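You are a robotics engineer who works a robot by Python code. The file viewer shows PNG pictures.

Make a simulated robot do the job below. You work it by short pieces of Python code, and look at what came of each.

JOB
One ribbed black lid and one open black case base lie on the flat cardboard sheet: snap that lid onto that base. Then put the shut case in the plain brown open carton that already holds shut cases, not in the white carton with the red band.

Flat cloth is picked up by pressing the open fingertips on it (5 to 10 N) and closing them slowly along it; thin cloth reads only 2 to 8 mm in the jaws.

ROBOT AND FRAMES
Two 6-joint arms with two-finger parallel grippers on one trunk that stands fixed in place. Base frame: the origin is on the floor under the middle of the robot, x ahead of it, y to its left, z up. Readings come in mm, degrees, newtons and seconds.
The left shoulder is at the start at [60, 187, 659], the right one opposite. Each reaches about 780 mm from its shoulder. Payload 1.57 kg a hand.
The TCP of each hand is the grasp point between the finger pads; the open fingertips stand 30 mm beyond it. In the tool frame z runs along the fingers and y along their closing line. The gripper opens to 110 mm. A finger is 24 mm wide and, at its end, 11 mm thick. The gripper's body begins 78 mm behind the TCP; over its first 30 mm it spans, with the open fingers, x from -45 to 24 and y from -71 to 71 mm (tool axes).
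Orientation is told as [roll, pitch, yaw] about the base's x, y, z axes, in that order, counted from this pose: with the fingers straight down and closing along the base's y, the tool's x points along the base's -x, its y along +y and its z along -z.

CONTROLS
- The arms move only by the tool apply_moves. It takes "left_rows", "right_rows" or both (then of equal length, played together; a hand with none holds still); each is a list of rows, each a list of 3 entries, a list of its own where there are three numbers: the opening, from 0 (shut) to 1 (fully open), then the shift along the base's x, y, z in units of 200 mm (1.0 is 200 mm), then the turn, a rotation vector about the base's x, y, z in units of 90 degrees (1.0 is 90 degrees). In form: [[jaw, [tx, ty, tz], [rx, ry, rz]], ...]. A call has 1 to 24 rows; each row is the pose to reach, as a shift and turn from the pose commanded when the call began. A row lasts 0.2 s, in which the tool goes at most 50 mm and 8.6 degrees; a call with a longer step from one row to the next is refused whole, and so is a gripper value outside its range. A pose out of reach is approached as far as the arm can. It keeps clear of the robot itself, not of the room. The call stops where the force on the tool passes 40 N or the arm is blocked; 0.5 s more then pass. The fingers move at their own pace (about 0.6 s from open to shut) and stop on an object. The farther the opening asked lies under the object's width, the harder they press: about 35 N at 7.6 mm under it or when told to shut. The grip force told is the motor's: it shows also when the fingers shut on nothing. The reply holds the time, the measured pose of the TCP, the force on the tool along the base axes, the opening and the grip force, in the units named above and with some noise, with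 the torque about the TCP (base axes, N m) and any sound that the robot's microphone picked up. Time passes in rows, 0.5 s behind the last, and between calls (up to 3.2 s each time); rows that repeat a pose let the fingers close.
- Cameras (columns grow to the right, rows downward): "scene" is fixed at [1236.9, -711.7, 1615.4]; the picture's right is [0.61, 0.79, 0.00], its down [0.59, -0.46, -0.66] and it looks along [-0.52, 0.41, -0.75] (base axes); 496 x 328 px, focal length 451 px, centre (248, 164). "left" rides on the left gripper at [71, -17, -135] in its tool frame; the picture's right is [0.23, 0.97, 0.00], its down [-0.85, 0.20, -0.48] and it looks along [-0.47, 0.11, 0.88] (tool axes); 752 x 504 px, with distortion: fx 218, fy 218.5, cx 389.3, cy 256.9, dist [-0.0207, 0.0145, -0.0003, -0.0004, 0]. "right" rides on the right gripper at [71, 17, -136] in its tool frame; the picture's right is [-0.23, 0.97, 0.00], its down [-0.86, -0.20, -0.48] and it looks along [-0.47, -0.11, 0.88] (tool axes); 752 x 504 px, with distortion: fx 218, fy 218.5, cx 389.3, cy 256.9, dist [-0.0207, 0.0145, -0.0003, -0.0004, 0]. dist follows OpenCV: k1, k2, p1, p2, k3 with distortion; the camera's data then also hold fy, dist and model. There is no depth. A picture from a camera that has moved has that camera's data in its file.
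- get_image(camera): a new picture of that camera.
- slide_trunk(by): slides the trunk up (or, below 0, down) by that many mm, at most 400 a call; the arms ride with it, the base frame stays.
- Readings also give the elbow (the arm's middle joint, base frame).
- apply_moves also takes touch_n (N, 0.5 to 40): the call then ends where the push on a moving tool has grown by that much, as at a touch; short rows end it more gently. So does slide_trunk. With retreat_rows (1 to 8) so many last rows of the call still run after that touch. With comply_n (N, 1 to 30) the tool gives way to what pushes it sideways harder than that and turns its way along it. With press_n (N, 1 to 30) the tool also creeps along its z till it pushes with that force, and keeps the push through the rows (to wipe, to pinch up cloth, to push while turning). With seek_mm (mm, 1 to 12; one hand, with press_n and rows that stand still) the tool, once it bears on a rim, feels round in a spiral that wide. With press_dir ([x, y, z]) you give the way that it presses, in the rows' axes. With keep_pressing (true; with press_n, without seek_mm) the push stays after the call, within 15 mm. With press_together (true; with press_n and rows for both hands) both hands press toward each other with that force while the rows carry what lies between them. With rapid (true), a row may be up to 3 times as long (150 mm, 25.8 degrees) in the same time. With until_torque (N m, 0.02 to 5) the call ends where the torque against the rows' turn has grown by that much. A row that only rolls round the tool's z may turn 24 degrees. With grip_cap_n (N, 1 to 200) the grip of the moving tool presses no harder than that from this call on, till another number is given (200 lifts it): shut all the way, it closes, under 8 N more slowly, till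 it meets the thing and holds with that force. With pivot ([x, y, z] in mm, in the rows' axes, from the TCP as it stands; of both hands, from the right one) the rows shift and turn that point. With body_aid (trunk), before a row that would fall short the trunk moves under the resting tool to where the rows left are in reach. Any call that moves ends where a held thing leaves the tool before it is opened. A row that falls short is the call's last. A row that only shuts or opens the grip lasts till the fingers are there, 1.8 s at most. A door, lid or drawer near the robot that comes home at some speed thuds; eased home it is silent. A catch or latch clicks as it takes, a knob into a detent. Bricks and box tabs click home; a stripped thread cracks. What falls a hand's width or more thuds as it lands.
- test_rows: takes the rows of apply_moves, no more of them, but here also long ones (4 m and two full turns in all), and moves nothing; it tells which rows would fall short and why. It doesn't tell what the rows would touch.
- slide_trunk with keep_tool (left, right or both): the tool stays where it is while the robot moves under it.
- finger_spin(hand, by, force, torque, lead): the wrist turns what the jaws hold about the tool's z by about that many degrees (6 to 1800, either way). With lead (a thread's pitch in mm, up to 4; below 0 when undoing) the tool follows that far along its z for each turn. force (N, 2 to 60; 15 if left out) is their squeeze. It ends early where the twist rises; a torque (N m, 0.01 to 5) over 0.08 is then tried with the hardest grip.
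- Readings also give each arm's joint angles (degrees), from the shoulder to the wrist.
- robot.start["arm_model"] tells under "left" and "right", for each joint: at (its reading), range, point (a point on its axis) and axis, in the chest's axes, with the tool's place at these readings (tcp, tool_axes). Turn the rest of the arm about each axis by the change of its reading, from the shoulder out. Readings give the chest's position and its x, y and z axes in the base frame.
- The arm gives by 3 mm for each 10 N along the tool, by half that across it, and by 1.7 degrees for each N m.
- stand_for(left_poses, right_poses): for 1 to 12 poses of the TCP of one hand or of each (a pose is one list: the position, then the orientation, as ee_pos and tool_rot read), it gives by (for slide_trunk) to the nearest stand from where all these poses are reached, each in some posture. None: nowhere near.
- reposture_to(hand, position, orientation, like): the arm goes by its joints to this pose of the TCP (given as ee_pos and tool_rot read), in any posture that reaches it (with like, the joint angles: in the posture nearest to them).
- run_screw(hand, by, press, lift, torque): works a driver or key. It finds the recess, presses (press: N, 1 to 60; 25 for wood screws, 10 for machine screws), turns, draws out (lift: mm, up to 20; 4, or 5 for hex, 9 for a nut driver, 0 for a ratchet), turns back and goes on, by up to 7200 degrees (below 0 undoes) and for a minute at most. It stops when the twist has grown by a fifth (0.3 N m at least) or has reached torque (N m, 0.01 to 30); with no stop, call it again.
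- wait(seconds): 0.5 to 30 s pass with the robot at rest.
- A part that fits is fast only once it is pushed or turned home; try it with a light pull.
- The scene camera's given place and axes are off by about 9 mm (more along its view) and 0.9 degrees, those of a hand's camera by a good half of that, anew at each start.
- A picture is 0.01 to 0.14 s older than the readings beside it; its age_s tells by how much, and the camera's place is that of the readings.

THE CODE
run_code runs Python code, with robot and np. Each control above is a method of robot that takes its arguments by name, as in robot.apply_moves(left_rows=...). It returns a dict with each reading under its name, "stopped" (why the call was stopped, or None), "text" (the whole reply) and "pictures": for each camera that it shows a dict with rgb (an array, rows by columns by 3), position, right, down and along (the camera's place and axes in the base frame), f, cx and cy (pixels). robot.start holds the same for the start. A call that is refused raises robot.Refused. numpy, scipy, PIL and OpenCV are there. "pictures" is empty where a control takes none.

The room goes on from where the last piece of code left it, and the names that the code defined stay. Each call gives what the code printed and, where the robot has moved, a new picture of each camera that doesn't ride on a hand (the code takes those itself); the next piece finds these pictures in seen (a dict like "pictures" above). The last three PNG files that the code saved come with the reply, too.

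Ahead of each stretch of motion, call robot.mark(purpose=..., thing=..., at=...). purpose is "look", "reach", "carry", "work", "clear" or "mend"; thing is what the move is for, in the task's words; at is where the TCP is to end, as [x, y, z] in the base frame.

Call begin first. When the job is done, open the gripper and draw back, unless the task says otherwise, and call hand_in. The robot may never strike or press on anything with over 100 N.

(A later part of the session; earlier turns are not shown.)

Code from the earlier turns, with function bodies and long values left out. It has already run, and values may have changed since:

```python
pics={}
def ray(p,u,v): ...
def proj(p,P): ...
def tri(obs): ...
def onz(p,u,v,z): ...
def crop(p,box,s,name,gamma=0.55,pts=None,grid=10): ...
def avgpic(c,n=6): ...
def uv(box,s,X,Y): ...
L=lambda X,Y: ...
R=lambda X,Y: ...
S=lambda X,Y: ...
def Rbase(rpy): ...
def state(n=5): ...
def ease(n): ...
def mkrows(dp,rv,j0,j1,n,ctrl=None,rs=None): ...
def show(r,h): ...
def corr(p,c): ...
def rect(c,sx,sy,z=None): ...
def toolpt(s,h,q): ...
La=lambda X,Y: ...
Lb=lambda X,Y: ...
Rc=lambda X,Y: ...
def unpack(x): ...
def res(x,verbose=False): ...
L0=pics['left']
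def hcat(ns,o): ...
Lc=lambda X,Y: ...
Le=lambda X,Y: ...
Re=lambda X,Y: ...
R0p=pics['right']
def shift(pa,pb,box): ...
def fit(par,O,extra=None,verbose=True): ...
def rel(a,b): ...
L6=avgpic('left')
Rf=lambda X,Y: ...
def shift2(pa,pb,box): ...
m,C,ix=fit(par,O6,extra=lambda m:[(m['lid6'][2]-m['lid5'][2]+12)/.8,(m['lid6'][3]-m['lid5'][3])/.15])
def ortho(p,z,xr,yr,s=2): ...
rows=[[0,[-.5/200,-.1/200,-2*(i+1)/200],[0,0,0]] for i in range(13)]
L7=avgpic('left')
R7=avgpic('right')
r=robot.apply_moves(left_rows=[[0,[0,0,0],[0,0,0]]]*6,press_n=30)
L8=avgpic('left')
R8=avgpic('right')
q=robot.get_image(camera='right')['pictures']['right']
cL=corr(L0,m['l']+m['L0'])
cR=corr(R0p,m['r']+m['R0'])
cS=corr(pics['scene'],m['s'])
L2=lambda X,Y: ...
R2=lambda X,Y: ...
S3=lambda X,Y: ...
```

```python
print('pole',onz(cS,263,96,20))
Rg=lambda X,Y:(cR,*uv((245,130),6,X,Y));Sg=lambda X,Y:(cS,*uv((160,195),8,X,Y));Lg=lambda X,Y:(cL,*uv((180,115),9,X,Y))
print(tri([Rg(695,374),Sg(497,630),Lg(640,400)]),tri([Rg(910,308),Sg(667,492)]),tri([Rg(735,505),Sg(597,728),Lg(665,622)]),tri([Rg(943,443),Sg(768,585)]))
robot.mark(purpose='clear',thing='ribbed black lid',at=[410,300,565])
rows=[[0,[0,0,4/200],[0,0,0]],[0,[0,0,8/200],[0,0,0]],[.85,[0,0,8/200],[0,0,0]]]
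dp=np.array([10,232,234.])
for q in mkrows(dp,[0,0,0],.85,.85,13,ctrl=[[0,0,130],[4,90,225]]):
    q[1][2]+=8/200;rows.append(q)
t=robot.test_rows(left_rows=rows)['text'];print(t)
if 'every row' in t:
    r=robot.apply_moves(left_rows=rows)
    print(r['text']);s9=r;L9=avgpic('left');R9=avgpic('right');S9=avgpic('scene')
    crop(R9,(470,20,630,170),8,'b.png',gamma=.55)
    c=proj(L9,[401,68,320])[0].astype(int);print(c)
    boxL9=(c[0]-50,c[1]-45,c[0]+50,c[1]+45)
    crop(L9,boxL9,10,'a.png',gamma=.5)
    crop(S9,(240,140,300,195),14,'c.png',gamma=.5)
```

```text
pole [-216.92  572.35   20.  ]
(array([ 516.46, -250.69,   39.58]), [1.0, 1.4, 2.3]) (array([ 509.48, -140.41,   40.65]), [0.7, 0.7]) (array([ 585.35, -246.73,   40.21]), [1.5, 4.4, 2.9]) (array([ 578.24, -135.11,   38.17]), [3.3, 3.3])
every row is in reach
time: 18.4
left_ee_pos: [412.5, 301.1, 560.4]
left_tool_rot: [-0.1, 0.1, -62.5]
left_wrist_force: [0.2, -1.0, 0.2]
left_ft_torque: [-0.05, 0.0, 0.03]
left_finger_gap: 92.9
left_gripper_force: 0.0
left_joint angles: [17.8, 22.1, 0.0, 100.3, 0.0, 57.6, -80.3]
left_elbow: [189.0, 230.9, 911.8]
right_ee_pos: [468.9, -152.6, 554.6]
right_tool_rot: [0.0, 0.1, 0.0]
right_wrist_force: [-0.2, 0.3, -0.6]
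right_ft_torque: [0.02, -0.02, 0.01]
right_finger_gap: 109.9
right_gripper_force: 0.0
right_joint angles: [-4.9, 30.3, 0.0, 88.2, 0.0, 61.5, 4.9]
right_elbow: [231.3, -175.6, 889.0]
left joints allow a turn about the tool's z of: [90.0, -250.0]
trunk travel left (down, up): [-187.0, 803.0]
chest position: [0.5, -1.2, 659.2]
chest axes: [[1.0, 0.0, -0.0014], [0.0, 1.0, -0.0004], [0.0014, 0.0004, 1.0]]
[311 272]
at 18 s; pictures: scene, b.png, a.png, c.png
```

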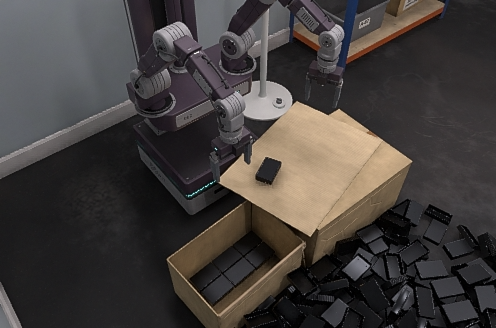

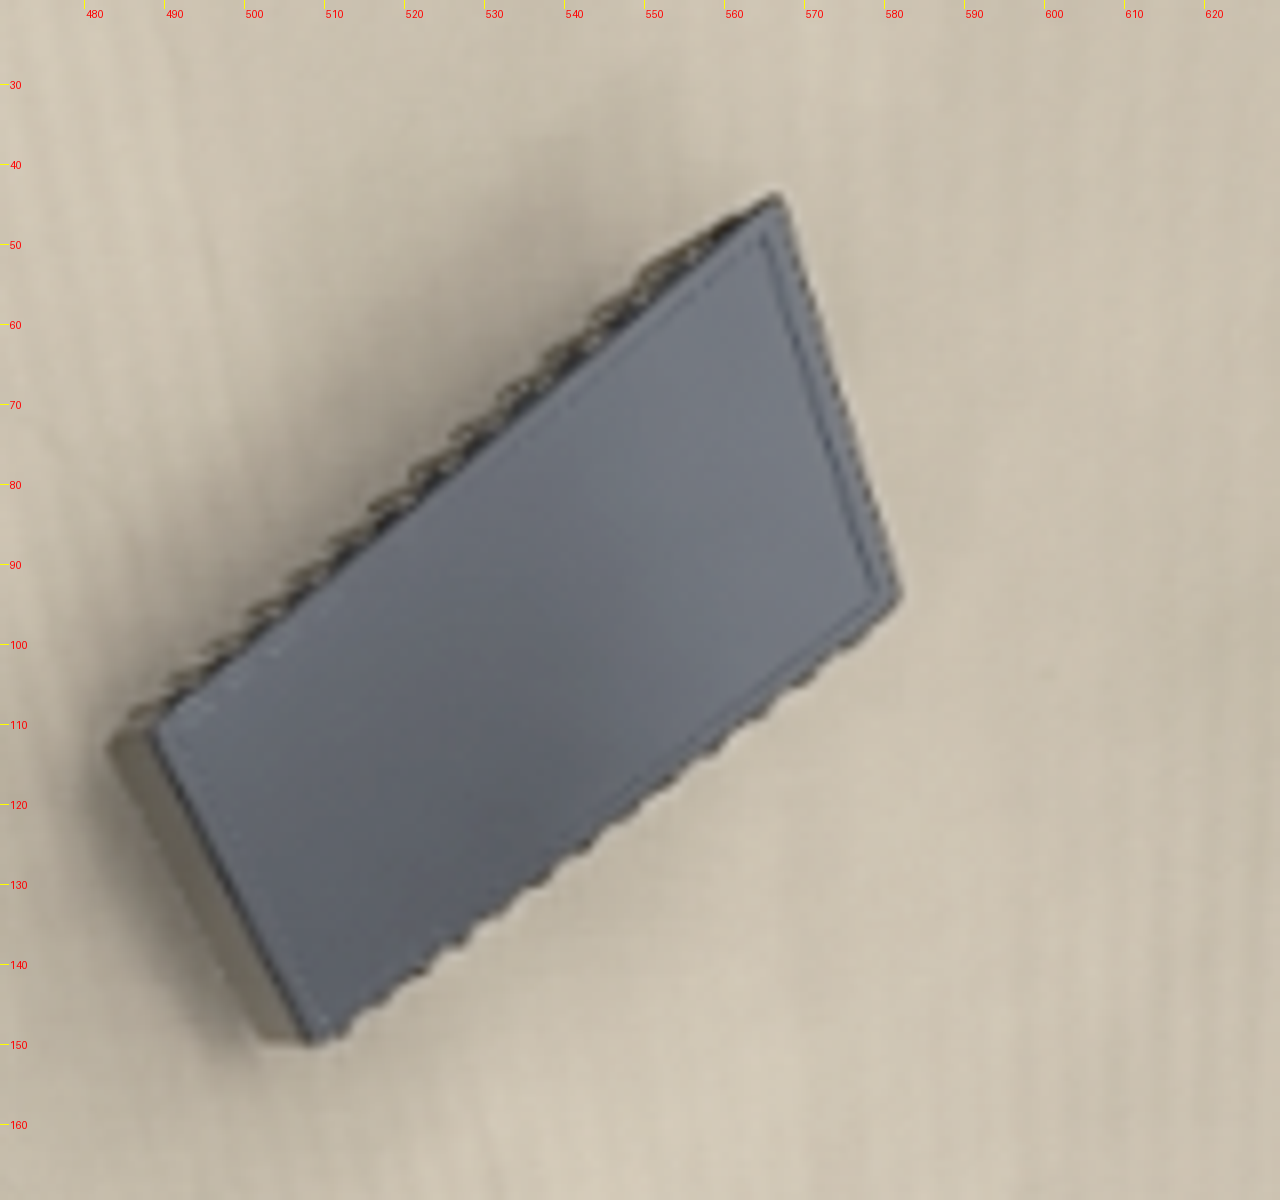

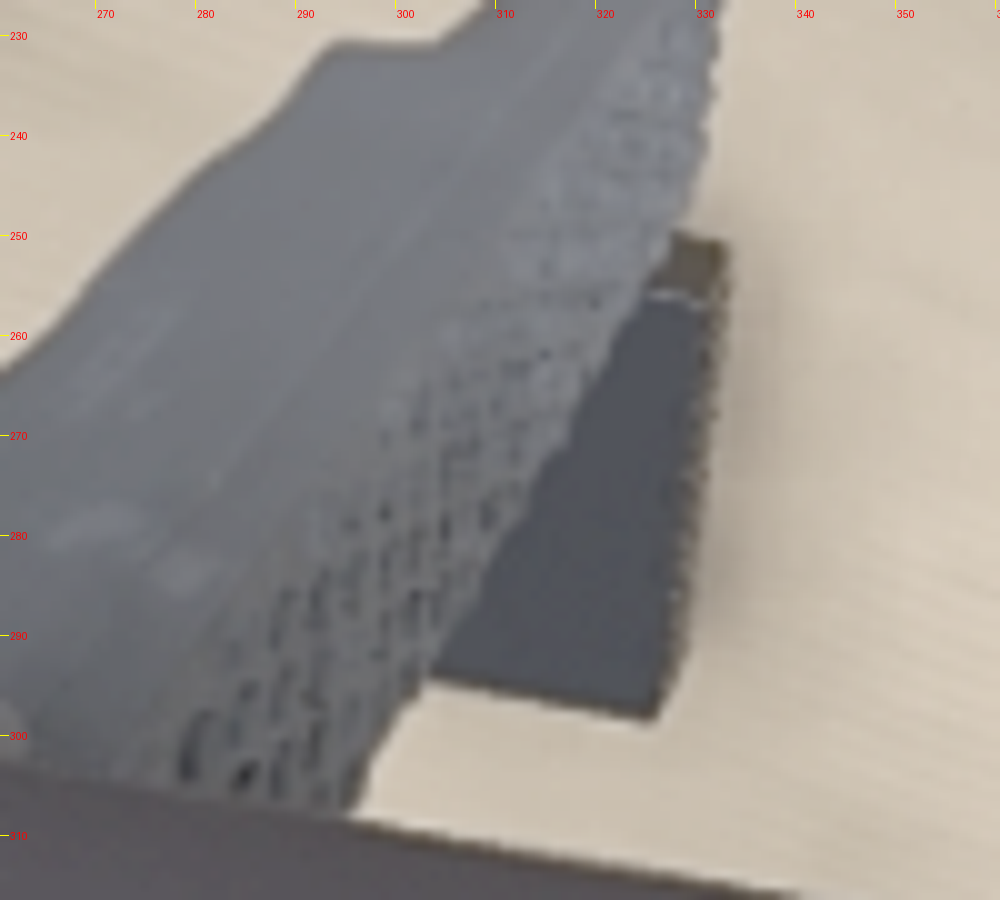

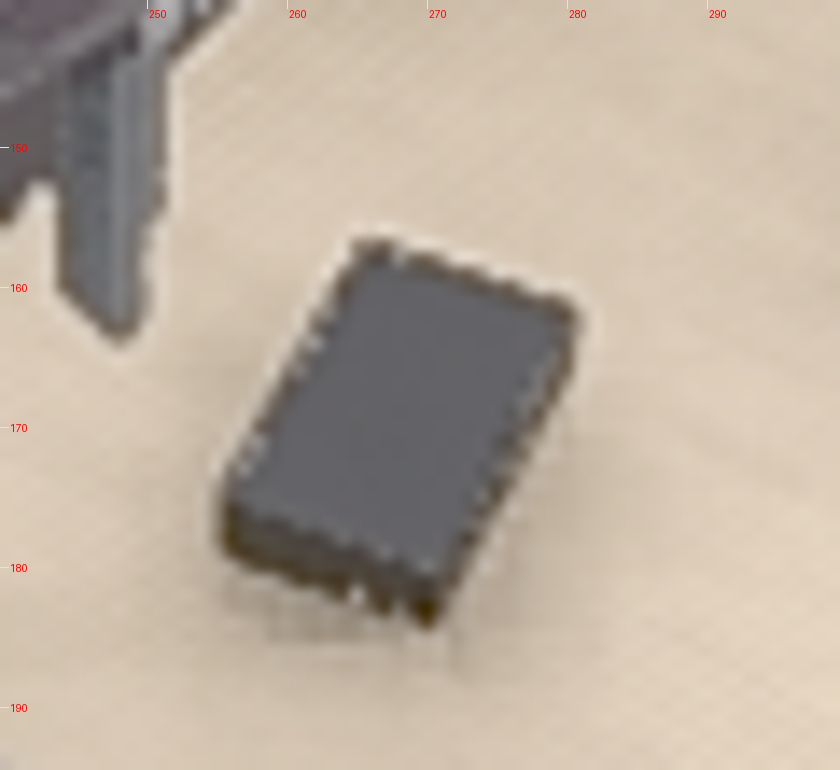

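```python
robot.mark(purpose='reach',thing='shut case',at=[401.5,68.5,328])
dp=np.array([401.5,68.5,328])-np.array([469.1,-152.9,553.9])
n=14
rs_=np.r_[ease(12),1,1]
rows=mkrows(dp,[0,0,-62.6],1,.82,n,ctrl=[dp*[.6,.6,.15],dp*[1,1,.35]],rs=rs_)
# finish the sideways travel a little ahead of the descent
exy=np.r_[ease(11),1,1,1]
for q,e in zip(rows,exy): q[1][0]=dp[0]*e/200;q[1][1]=dp[1]*e/200
print(np.array([q[1] for q in rows])*200+[469.1,-152.9,553.9])
t=robot.test_rows(right_rows=rows)['text'];print(t)
if 'every row' in t:
    r=robot.apply_moves(right_rows=rows)
    show(r,'right');s10=r;R10=avgpic('right')
    crop(R10,(290,140,490,330),6,'a.png',gamma=.55)
```

```text
[[ 467.73 -148.42  552.62]
 [ 463.73 -135.33  548.77]
 [ 457.43 -114.69  542.29]
 [ 449.34  -88.19  532.96]
 [ 440.11  -57.95  520.36]
 [ 430.49  -26.45  503.95]
 [ 421.26    3.79  483.31]
 [ 413.17   30.29  458.46]
 [ 406.87   50.93  430.3 ]
 [ 402.87   64.02  400.72]
 [ 401.5    68.5   372.54]
 [ 401.5    68.5   349.08]
 [ 401.5    68.5   333.47]
 [ 401.5    68.5   328.  ]]
every row is in reach
None 22.0 {'ee_pos': [400.8, 69.3, 327.7], 'tool_rot': [0.0, 0.0, -62.6], 'wrist_force': [0.0, 1.4, 0.2], 'ft_torque': [-0.02, -0.02, 0.01], 'finger_gap': 92.2, 'gripper_force': 0.0}
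at 22 s; pictures: scene, a.png
```

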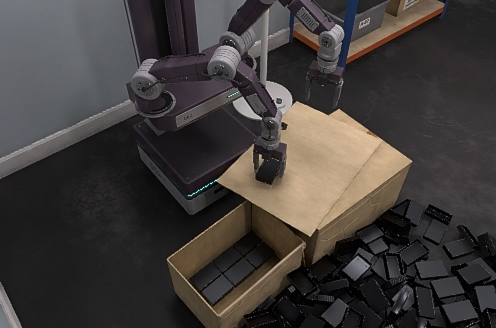

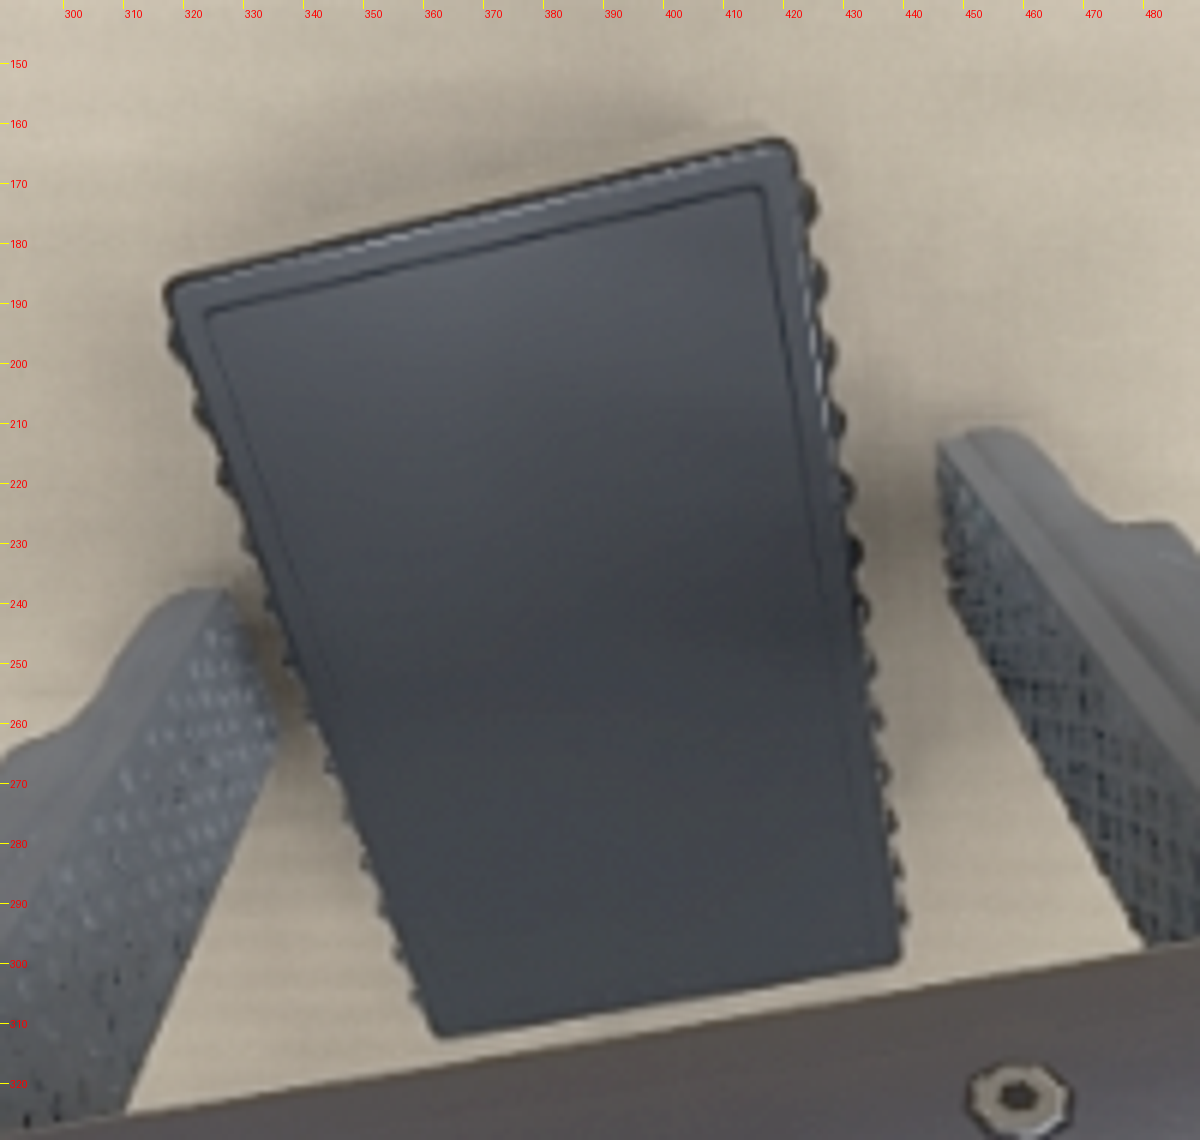

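```python
robot.mark(purpose='work',thing='shut case',at=[401.5,68.5,358])
rows=[[0,[0,0,0],[0,0,0]]]+mkrows([0,0,30],[0,0,0],0,0,4)
r=robot.apply_moves(right_rows=rows)
print(r['text']);s11=r;R11=avgpic('right');L11=avgpic('left');S11=avgpic('scene')
crop(R11,(290,140,490,330),6,'a.png',gamma=.55)
crop(S11,(240,135,300,195),14,'c.png',gamma=.5)
crop(L11,(240,200,400,320),7,'b.png',gamma=.5)
```

```text
time: 23.6
left_ee_pos: [412.6, 301.4, 560.2]
left_tool_rot: [-0.1, 0.2, -62.5]
left_wrist_force: [0.2, -0.2, 0.3]
left_ft_torque: [0.04, -0.02, 0.0]
left_finger_gap: 92.9
left_gripper_force: 0.1
left_joint angles: [17.7, 22.0, 0.0, 100.3, -0.1, 57.6, -80.2]
left_elbow: [192.2, 229.4, 911.6]
right_ee_pos: [401.8, 68.4, 357.8]
right_tool_rot: [-0.1, 0.0, -62.5]
right_wrist_force: [0.7, 0.4, -0.9]
right_ft_torque: [-0.01, -0.03, -0.01]
right_finger_gap: 69.0
right_gripper_force: 35.0
right_joint angles: [-36.9, 56.3, 0.0, 88.8, -0.1, 35.0, 99.4]
right_elbow: [264.3, -36.0, 789.7]
right joints allow a turn about the tool's z of: [70.0, -270.0]
trunk travel left (down, up): [-187.0, 803.0]
chest position: [0.5, -0.8, 659.2]
chest axes: [[1.0, 0.0, -0.0014], [0.0, 1.0, -0.0011], [0.0014, 0.0011, 1.0]]
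at 24 s; pictures: scene, a.png, c.png, b.png
```

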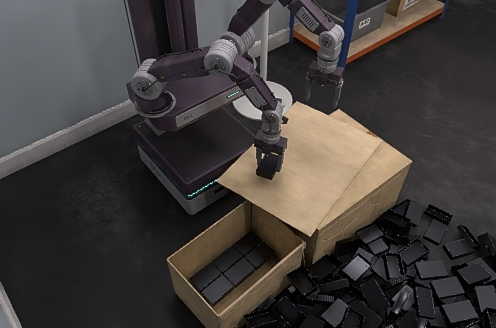

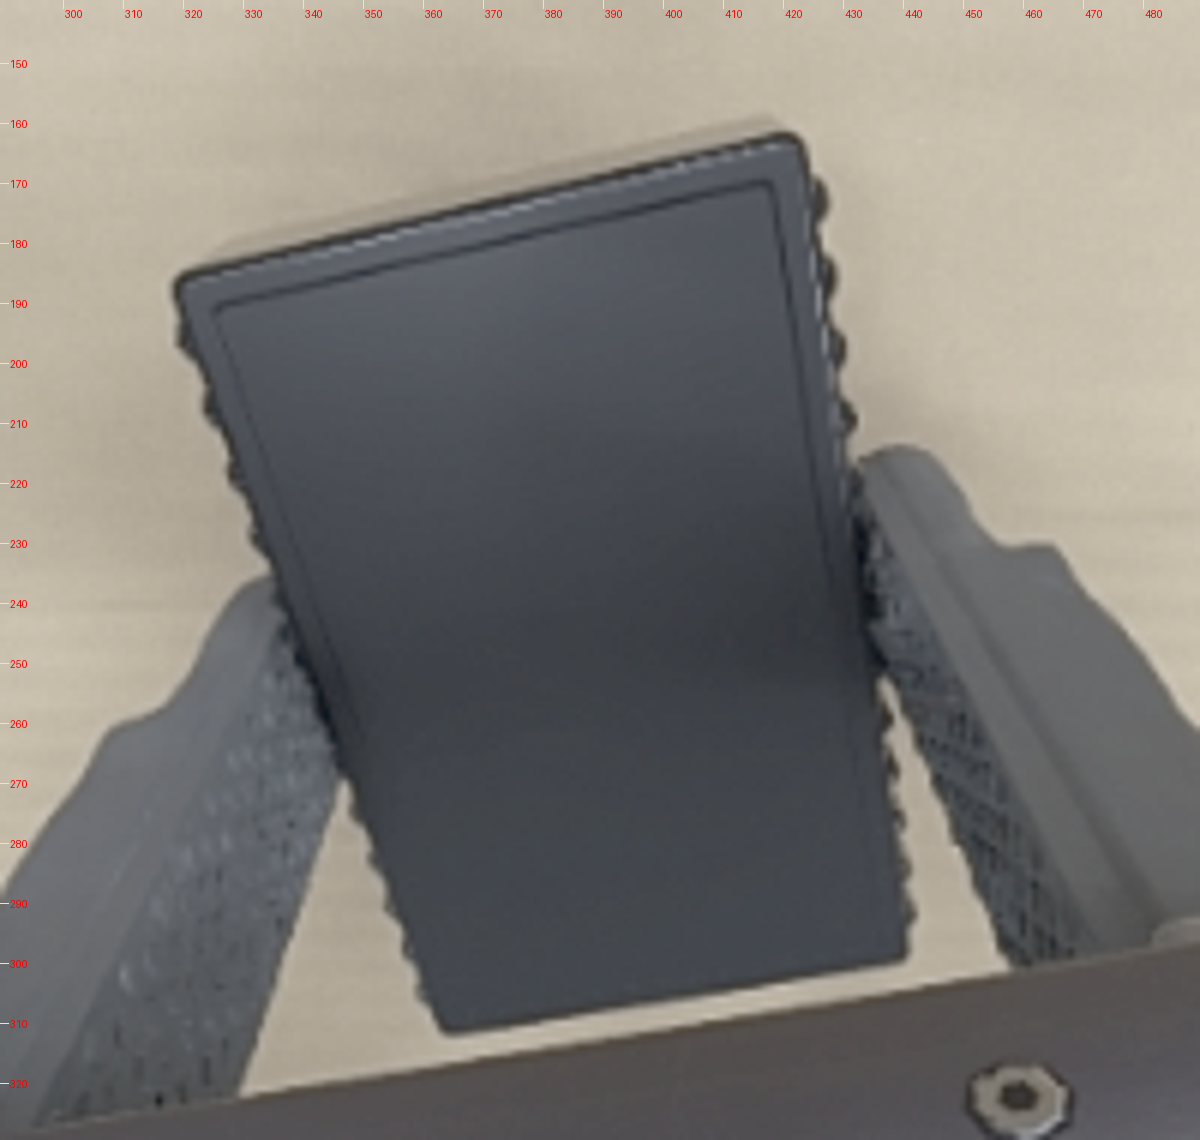

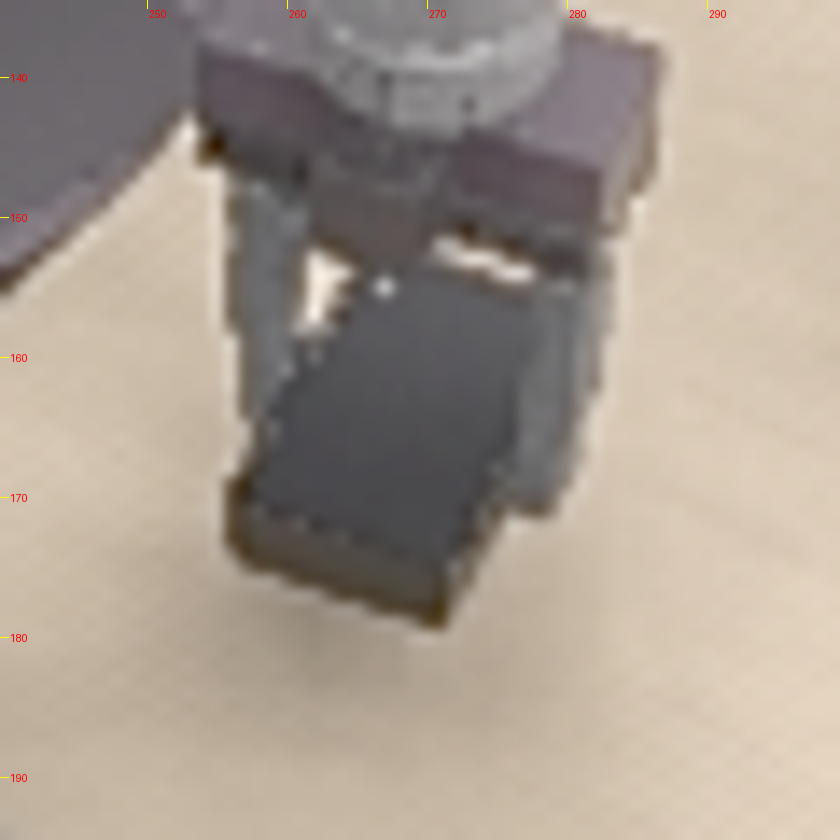

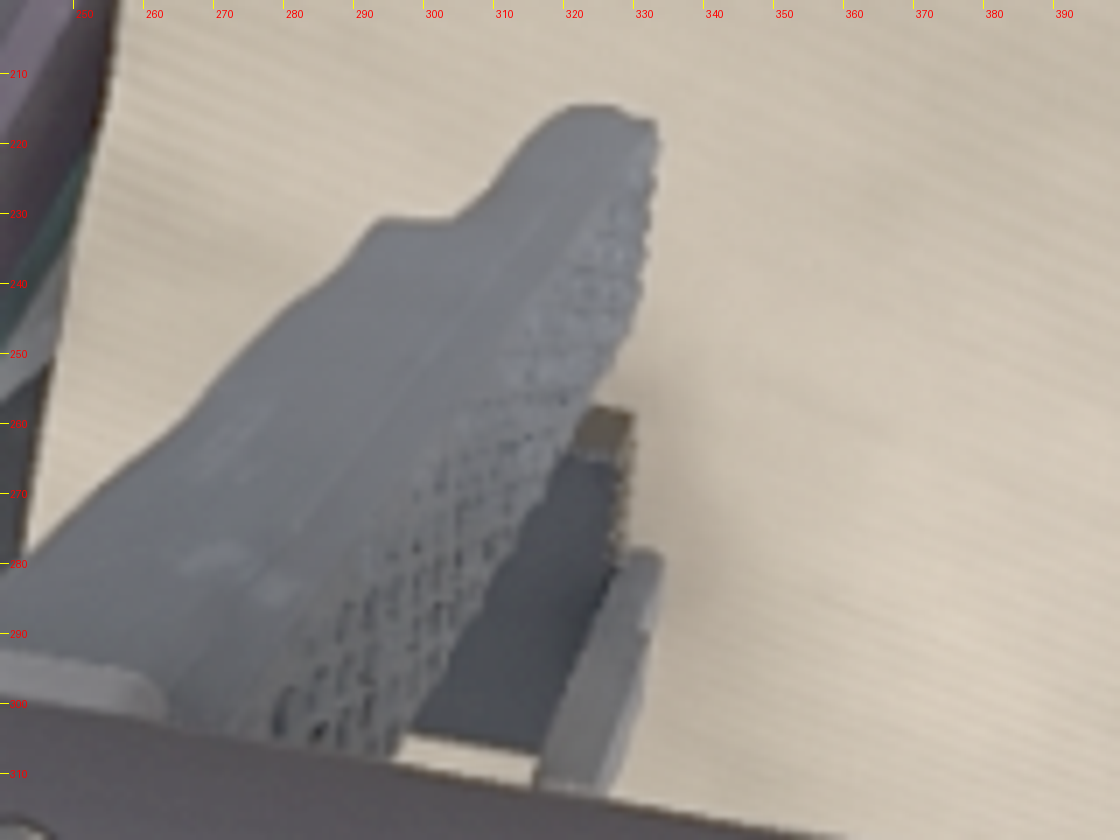

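```python
cur=np.array([401.5,68.6,357.9])
for x in [535,540,547,555,565]:
  for z in [255,245,235]:
    print(x,z,robot.test_rows(right_rows=[[0,((np.array([x,-193,358])-cur)/200).tolist(),[0,0,-23.7/90]],[0,((np.array([x,-193,z])-cur)/200).tolist(),[0,0,-23.7/90]]])['text'][:150])
```

```text
535 255 every row is in reach
535 245 every row is in reach
535 235 every row is in reach
540 255 every row is in reach
540 245 every row is in reach
540 235 every row is in reach
547 255 every row is in reach
547 245 every row is in reach
547 235 every row is in reach
555 255 every row is in reach
555 245 every row is in reach
555 235 every row is in reach
565 255 every row is in reach
565 245 every row is in reach
565 235 every row is in reach
at 24 s; pictures: scene
```

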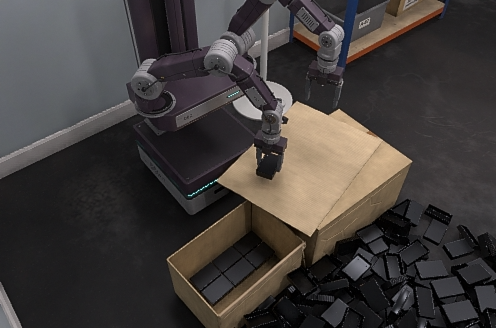

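```python
print('sheet near edge',[onz(cL,u/2,v/2,297) for u,v in [(481,76),(800,64),(1000,48),(1160,36),(1338,8)]])
crop(corr(S11,m['s']),(110,30,320,200),6,'a.png',gamma=.6)
crop(L6,(0,0,752,504),2,'b.png',gamma=.6,grid=50)
crop(L11,(0,0,752,504),2,'c.png',gamma=.6,grid=50)
```

```text
sheet near edge [array([ 305.14, -108.81,  297.  ]), array([248.02, 109.79, 297.  ]), array([210.91, 243.01, 297.  ]), array([185.08, 345.65, 297.  ]), array([157.38, 446.47, 297.  ])]
at 24 s; pictures: a.png, b.png, c.png
```

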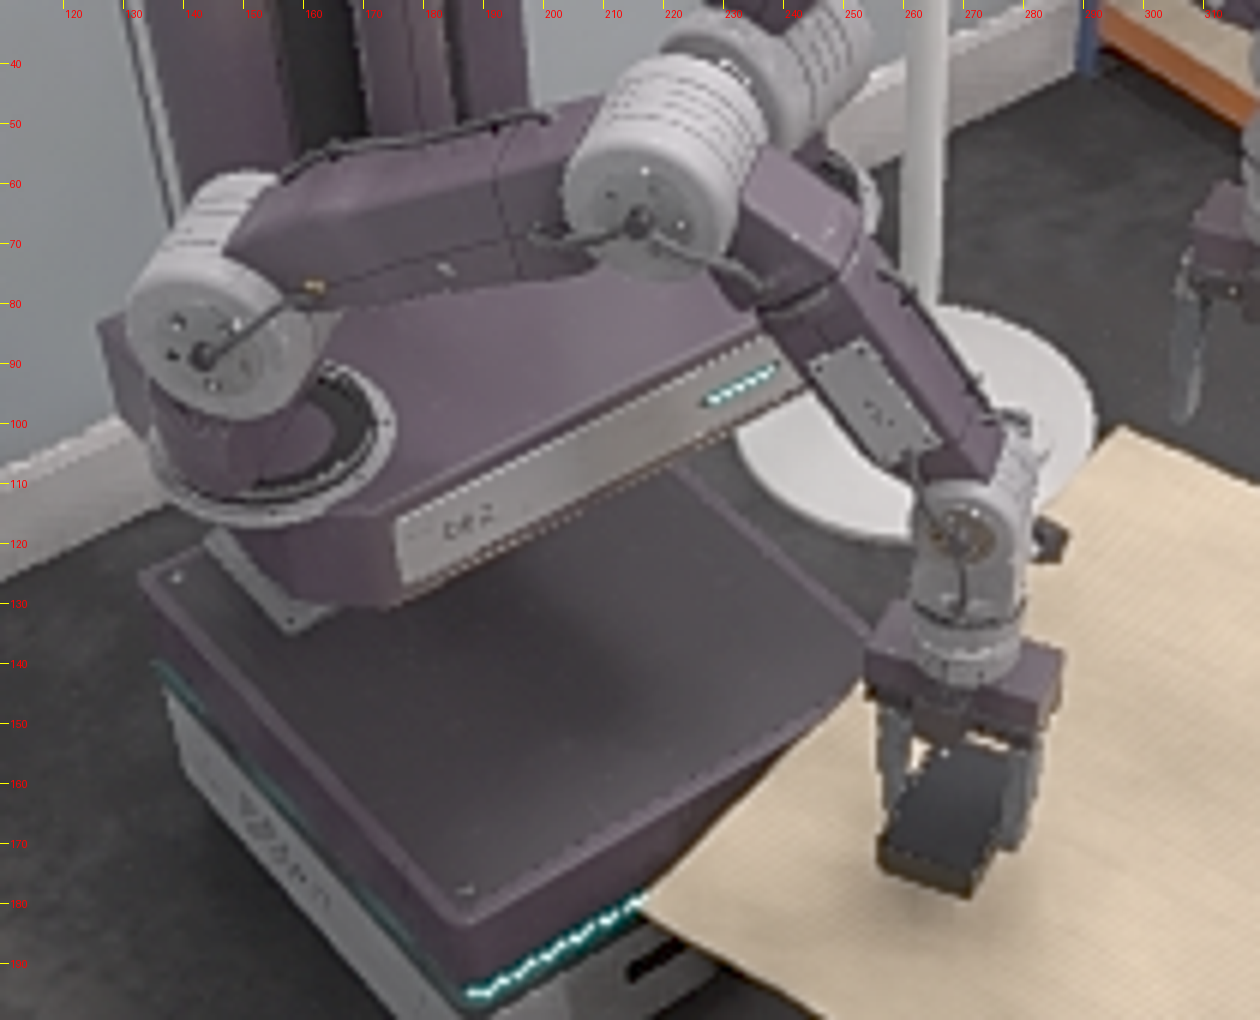

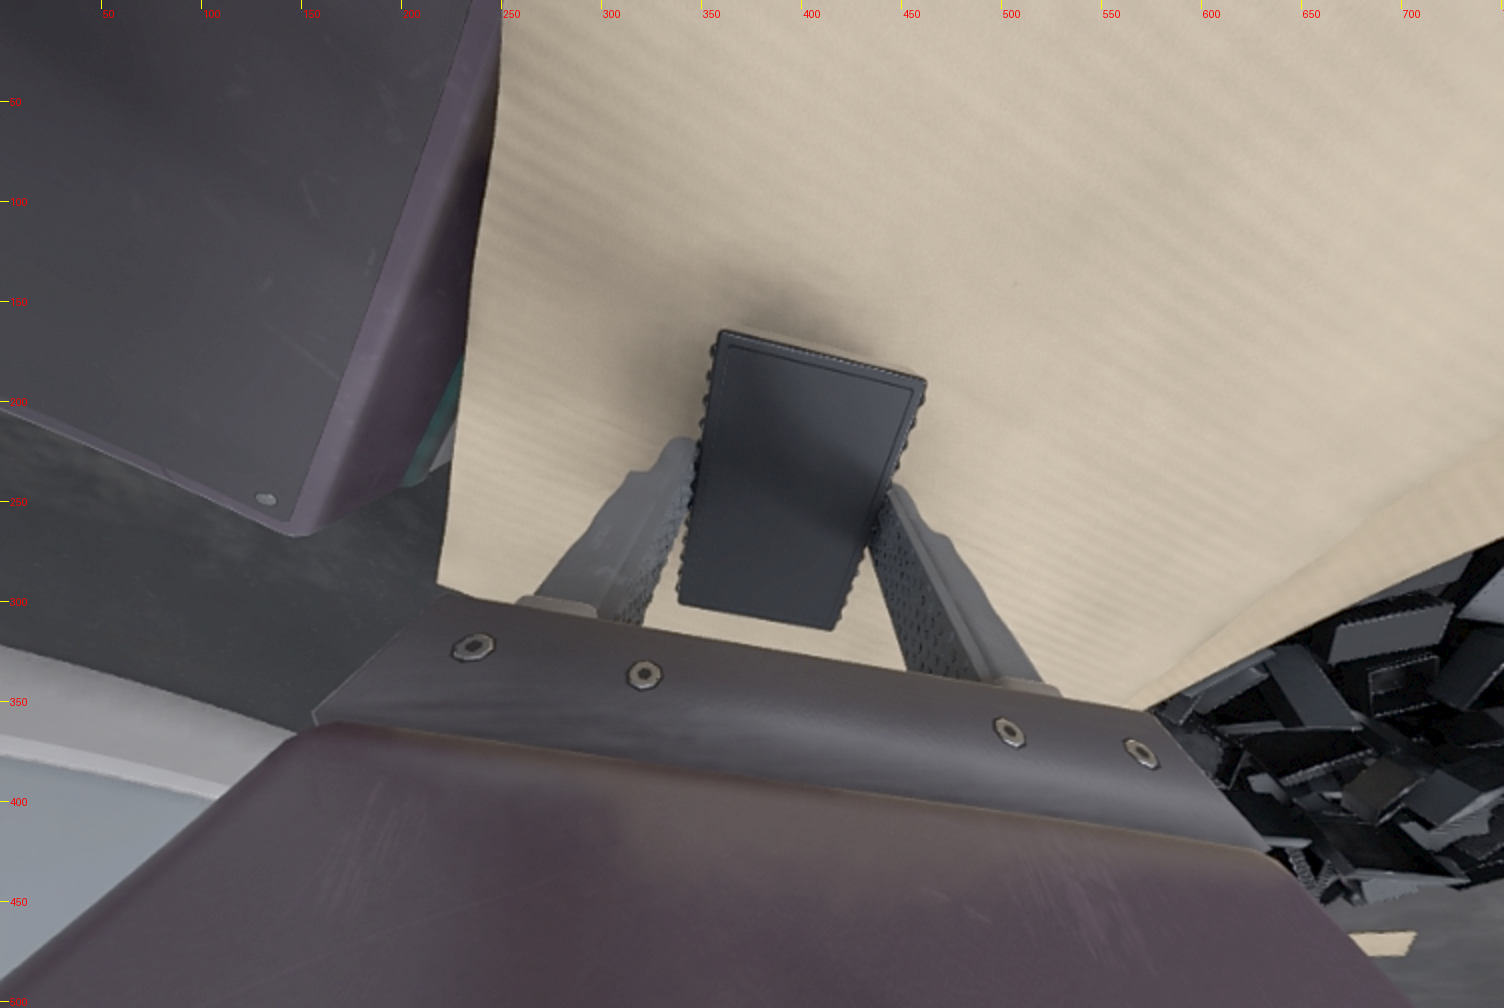

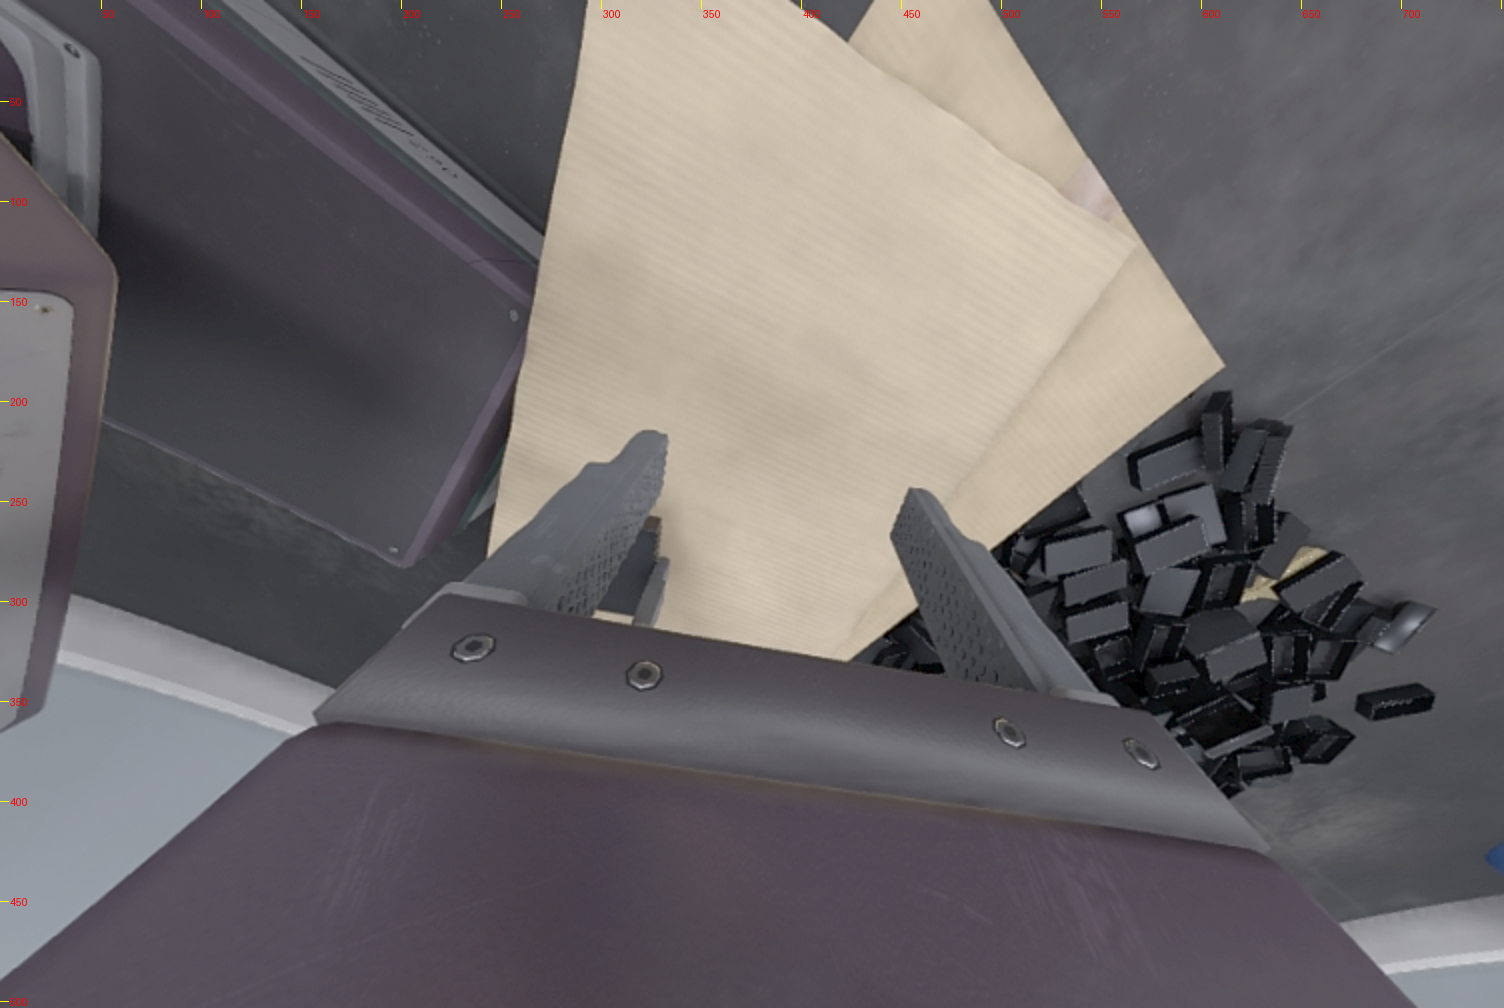

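```python
print('chest corner',tri([(corr(S11,m['s']),*uv((110,30),6,392,607)),(corr(L11,m['l']),21,354)]))
robot.mark(purpose='carry',thing='shut case',at=[547,-193,70])
dp=np.array([547,-193,280])-cur
exy=np.r_[ease(11),1,1,1];ez=np.r_[np.zeros(7),ease(7)]
rows=[[0,[dp[0]*a/200,dp[1]*a/200,dp[2]*b/200],[0,0,-23.7*a/90]] for a,b in zip(exy,ez)]
print(np.array([q[1] for q in rows])*200+cur)
t=robot.test_rows(right_rows=rows)['text'];print(t)
if 'every row' in t:
    r=robot.apply_moves(right_rows=rows)
    show(r,'right');s12=r;R12=avgpic('right')
    c12=corr(R12,m['r'])
    crop(c12,(0,0,752,504),2,'a.png',gamma=.55,grid=50,pts=proj(c12,[[516.5,-250.7,39],[509.5,-140.4,39],[585.4,-246.7,39],[578.2,-135.1,39]]))
```

```text
chest corner (array([ 153.23, -173.16,  480.24]), [1.8, 1.8])
[[ 404.45   63.3   357.9 ]
 [ 413.05   47.84  357.9 ]
 [ 426.61   23.46  357.9 ]
 [ 444.03   -7.86  357.9 ]
 [ 463.9   -43.59  357.9 ]
 [ 484.6   -80.81  357.9 ]
 [ 504.47 -116.54  357.9 ]
 [ 521.89 -147.86  354.04]
 [ 535.45 -172.24  343.23]
 [ 544.05 -187.7   327.62]
 [ 547.   -193.    310.28]
 [ 547.   -193.    294.67]
 [ 547.   -193.    283.86]
 [ 547.   -193.    280.  ]]
every row is in reach
None 26.7 {'ee_pos': [546.7, -192.5, 283.6], 'tool_rot': [-0.3, -0.1, -86.0], 'wrist_force': [-0.9, -0.2, -0.5], 'ft_torque': [0.02, -0.02, 0.0], 'finger_gap': 69.0, 'gripper_force': 34.7}
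at 27 s; pictures: scene, a.png
```

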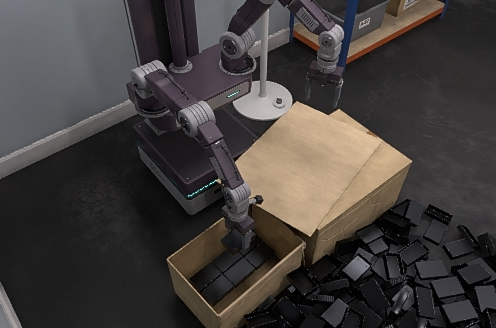

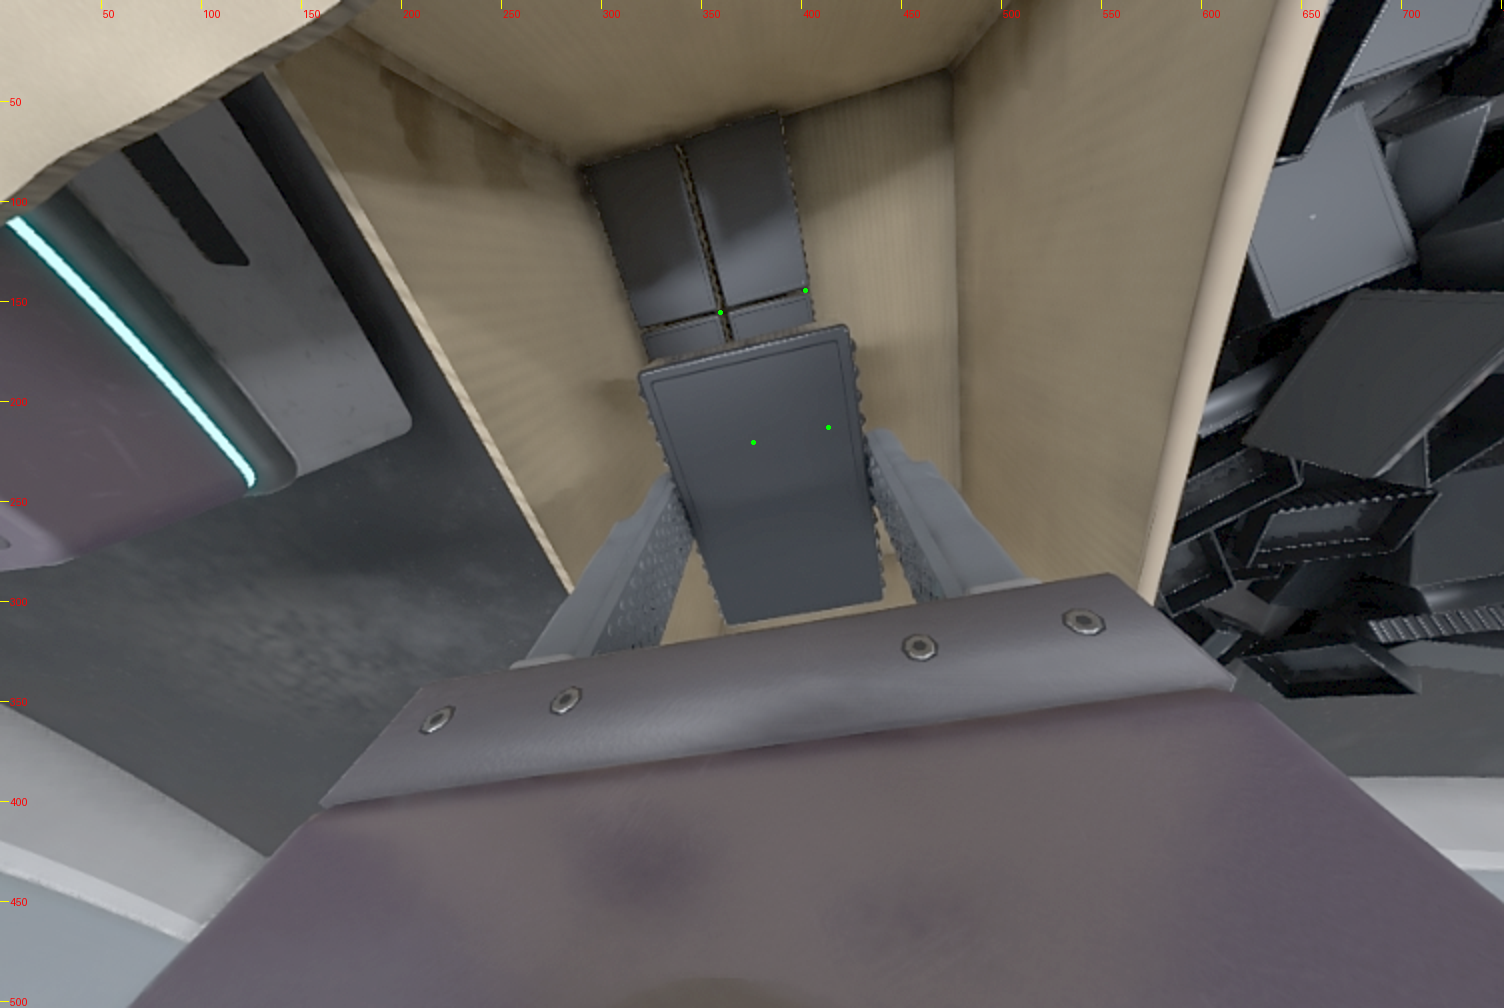

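```python
print(onz(c12,723/2-.5,313/2-.5,37),onz(c12,809/2-.5,291/2-.5,37))
robot.mark(purpose='carry',thing='shut case',at=[549,-193,69])
r=robot.slide_trunk(by=-182)
show(r,'right');print(r['left_ee_pos'])
if r['stopped'] is None:
    z=r['right_ee_pos'][2]
    zs_=list(np.linspace(0,78-z,6)[1:])+[78-z-2*(i+1) for i in range(9)]
    rows=[[0,[2/200*min(1,(i+1)/4),0,q/200],[0,0,0]] for i,q in enumerate(zs_)]
    r=robot.apply_moves(right_rows=rows,touch_n=3)
    print(r['text'])
R13=avgpic('right');S13=avgpic('scene')
crop(R13,(0,0,752,504),2,'a.png',gamma=.55,grid=50)
crop(S13,(160,195,315,328),8,'b.png',gamma=.5)
```

```text
[ 511.3  -141.21   37.  ] [ 581.07 -135.9    37.  ]
None 29.5 {'ee_pos': [546.8, -193.8, 100.4], 'tool_rot': [-0.3, -0.1, -86.0], 'wrist_force': [0.2, 0.3, 0.4], 'ft_torque': [-0.02, -0.01, -0.03], 'finger_gap': 69.0, 'gripper_force': 35.1}
[412.0, 301.0, 379.8]
time: 31.7
left_ee_pos: [411.9, 301.0, 379.3]
left_tool_rot: [0.0, 0.2, -62.5]
left_wrist_force: [0.1, 0.2, 0.0]
left_ft_torque: [0.0, -0.03, 0.0]
left_finger_gap: 92.9
left_gripper_force: 0.1
left_joint angles: [17.8, 22.0, 0.0, 100.4, -0.1, 57.5, -80.3]
left_elbow: [193.2, 229.2, 729.4]
right_ee_pos: [547.7, -193.6, 74.8]
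right_tool_rot: [-0.3, -0.1, -86.0]
right_wrist_force: [0.3, -0.3, -0.8]
right_ft_torque: [-0.01, -0.01, 0.0]
right_finger_gap: 69.0
right_gripper_force: 34.6
right_joint angles: [0.7, 84.2, 0.0, 51.0, -0.1, 44.8, 85.5]
right_elbow: [350.2, -188.4, 474.1]
right joints allow a turn about the tool's z of: [80.0, -250.0]
trunk travel left (down, up): [-6.0, 984.0]
chest position: [0.9, -0.6, 476.7]
chest axes: [[1.0, 0.0, -0.0018], [0.0, 1.0, -0.0003], [0.0018, 0.0003, 1.0]]
stopped in row 9 (right hand): the force on the tool changed by as much as was asked; the commanded pose now lies on the row's line, as far along as the tool got
at 32 s; pictures: scene, a.png, b.png
```

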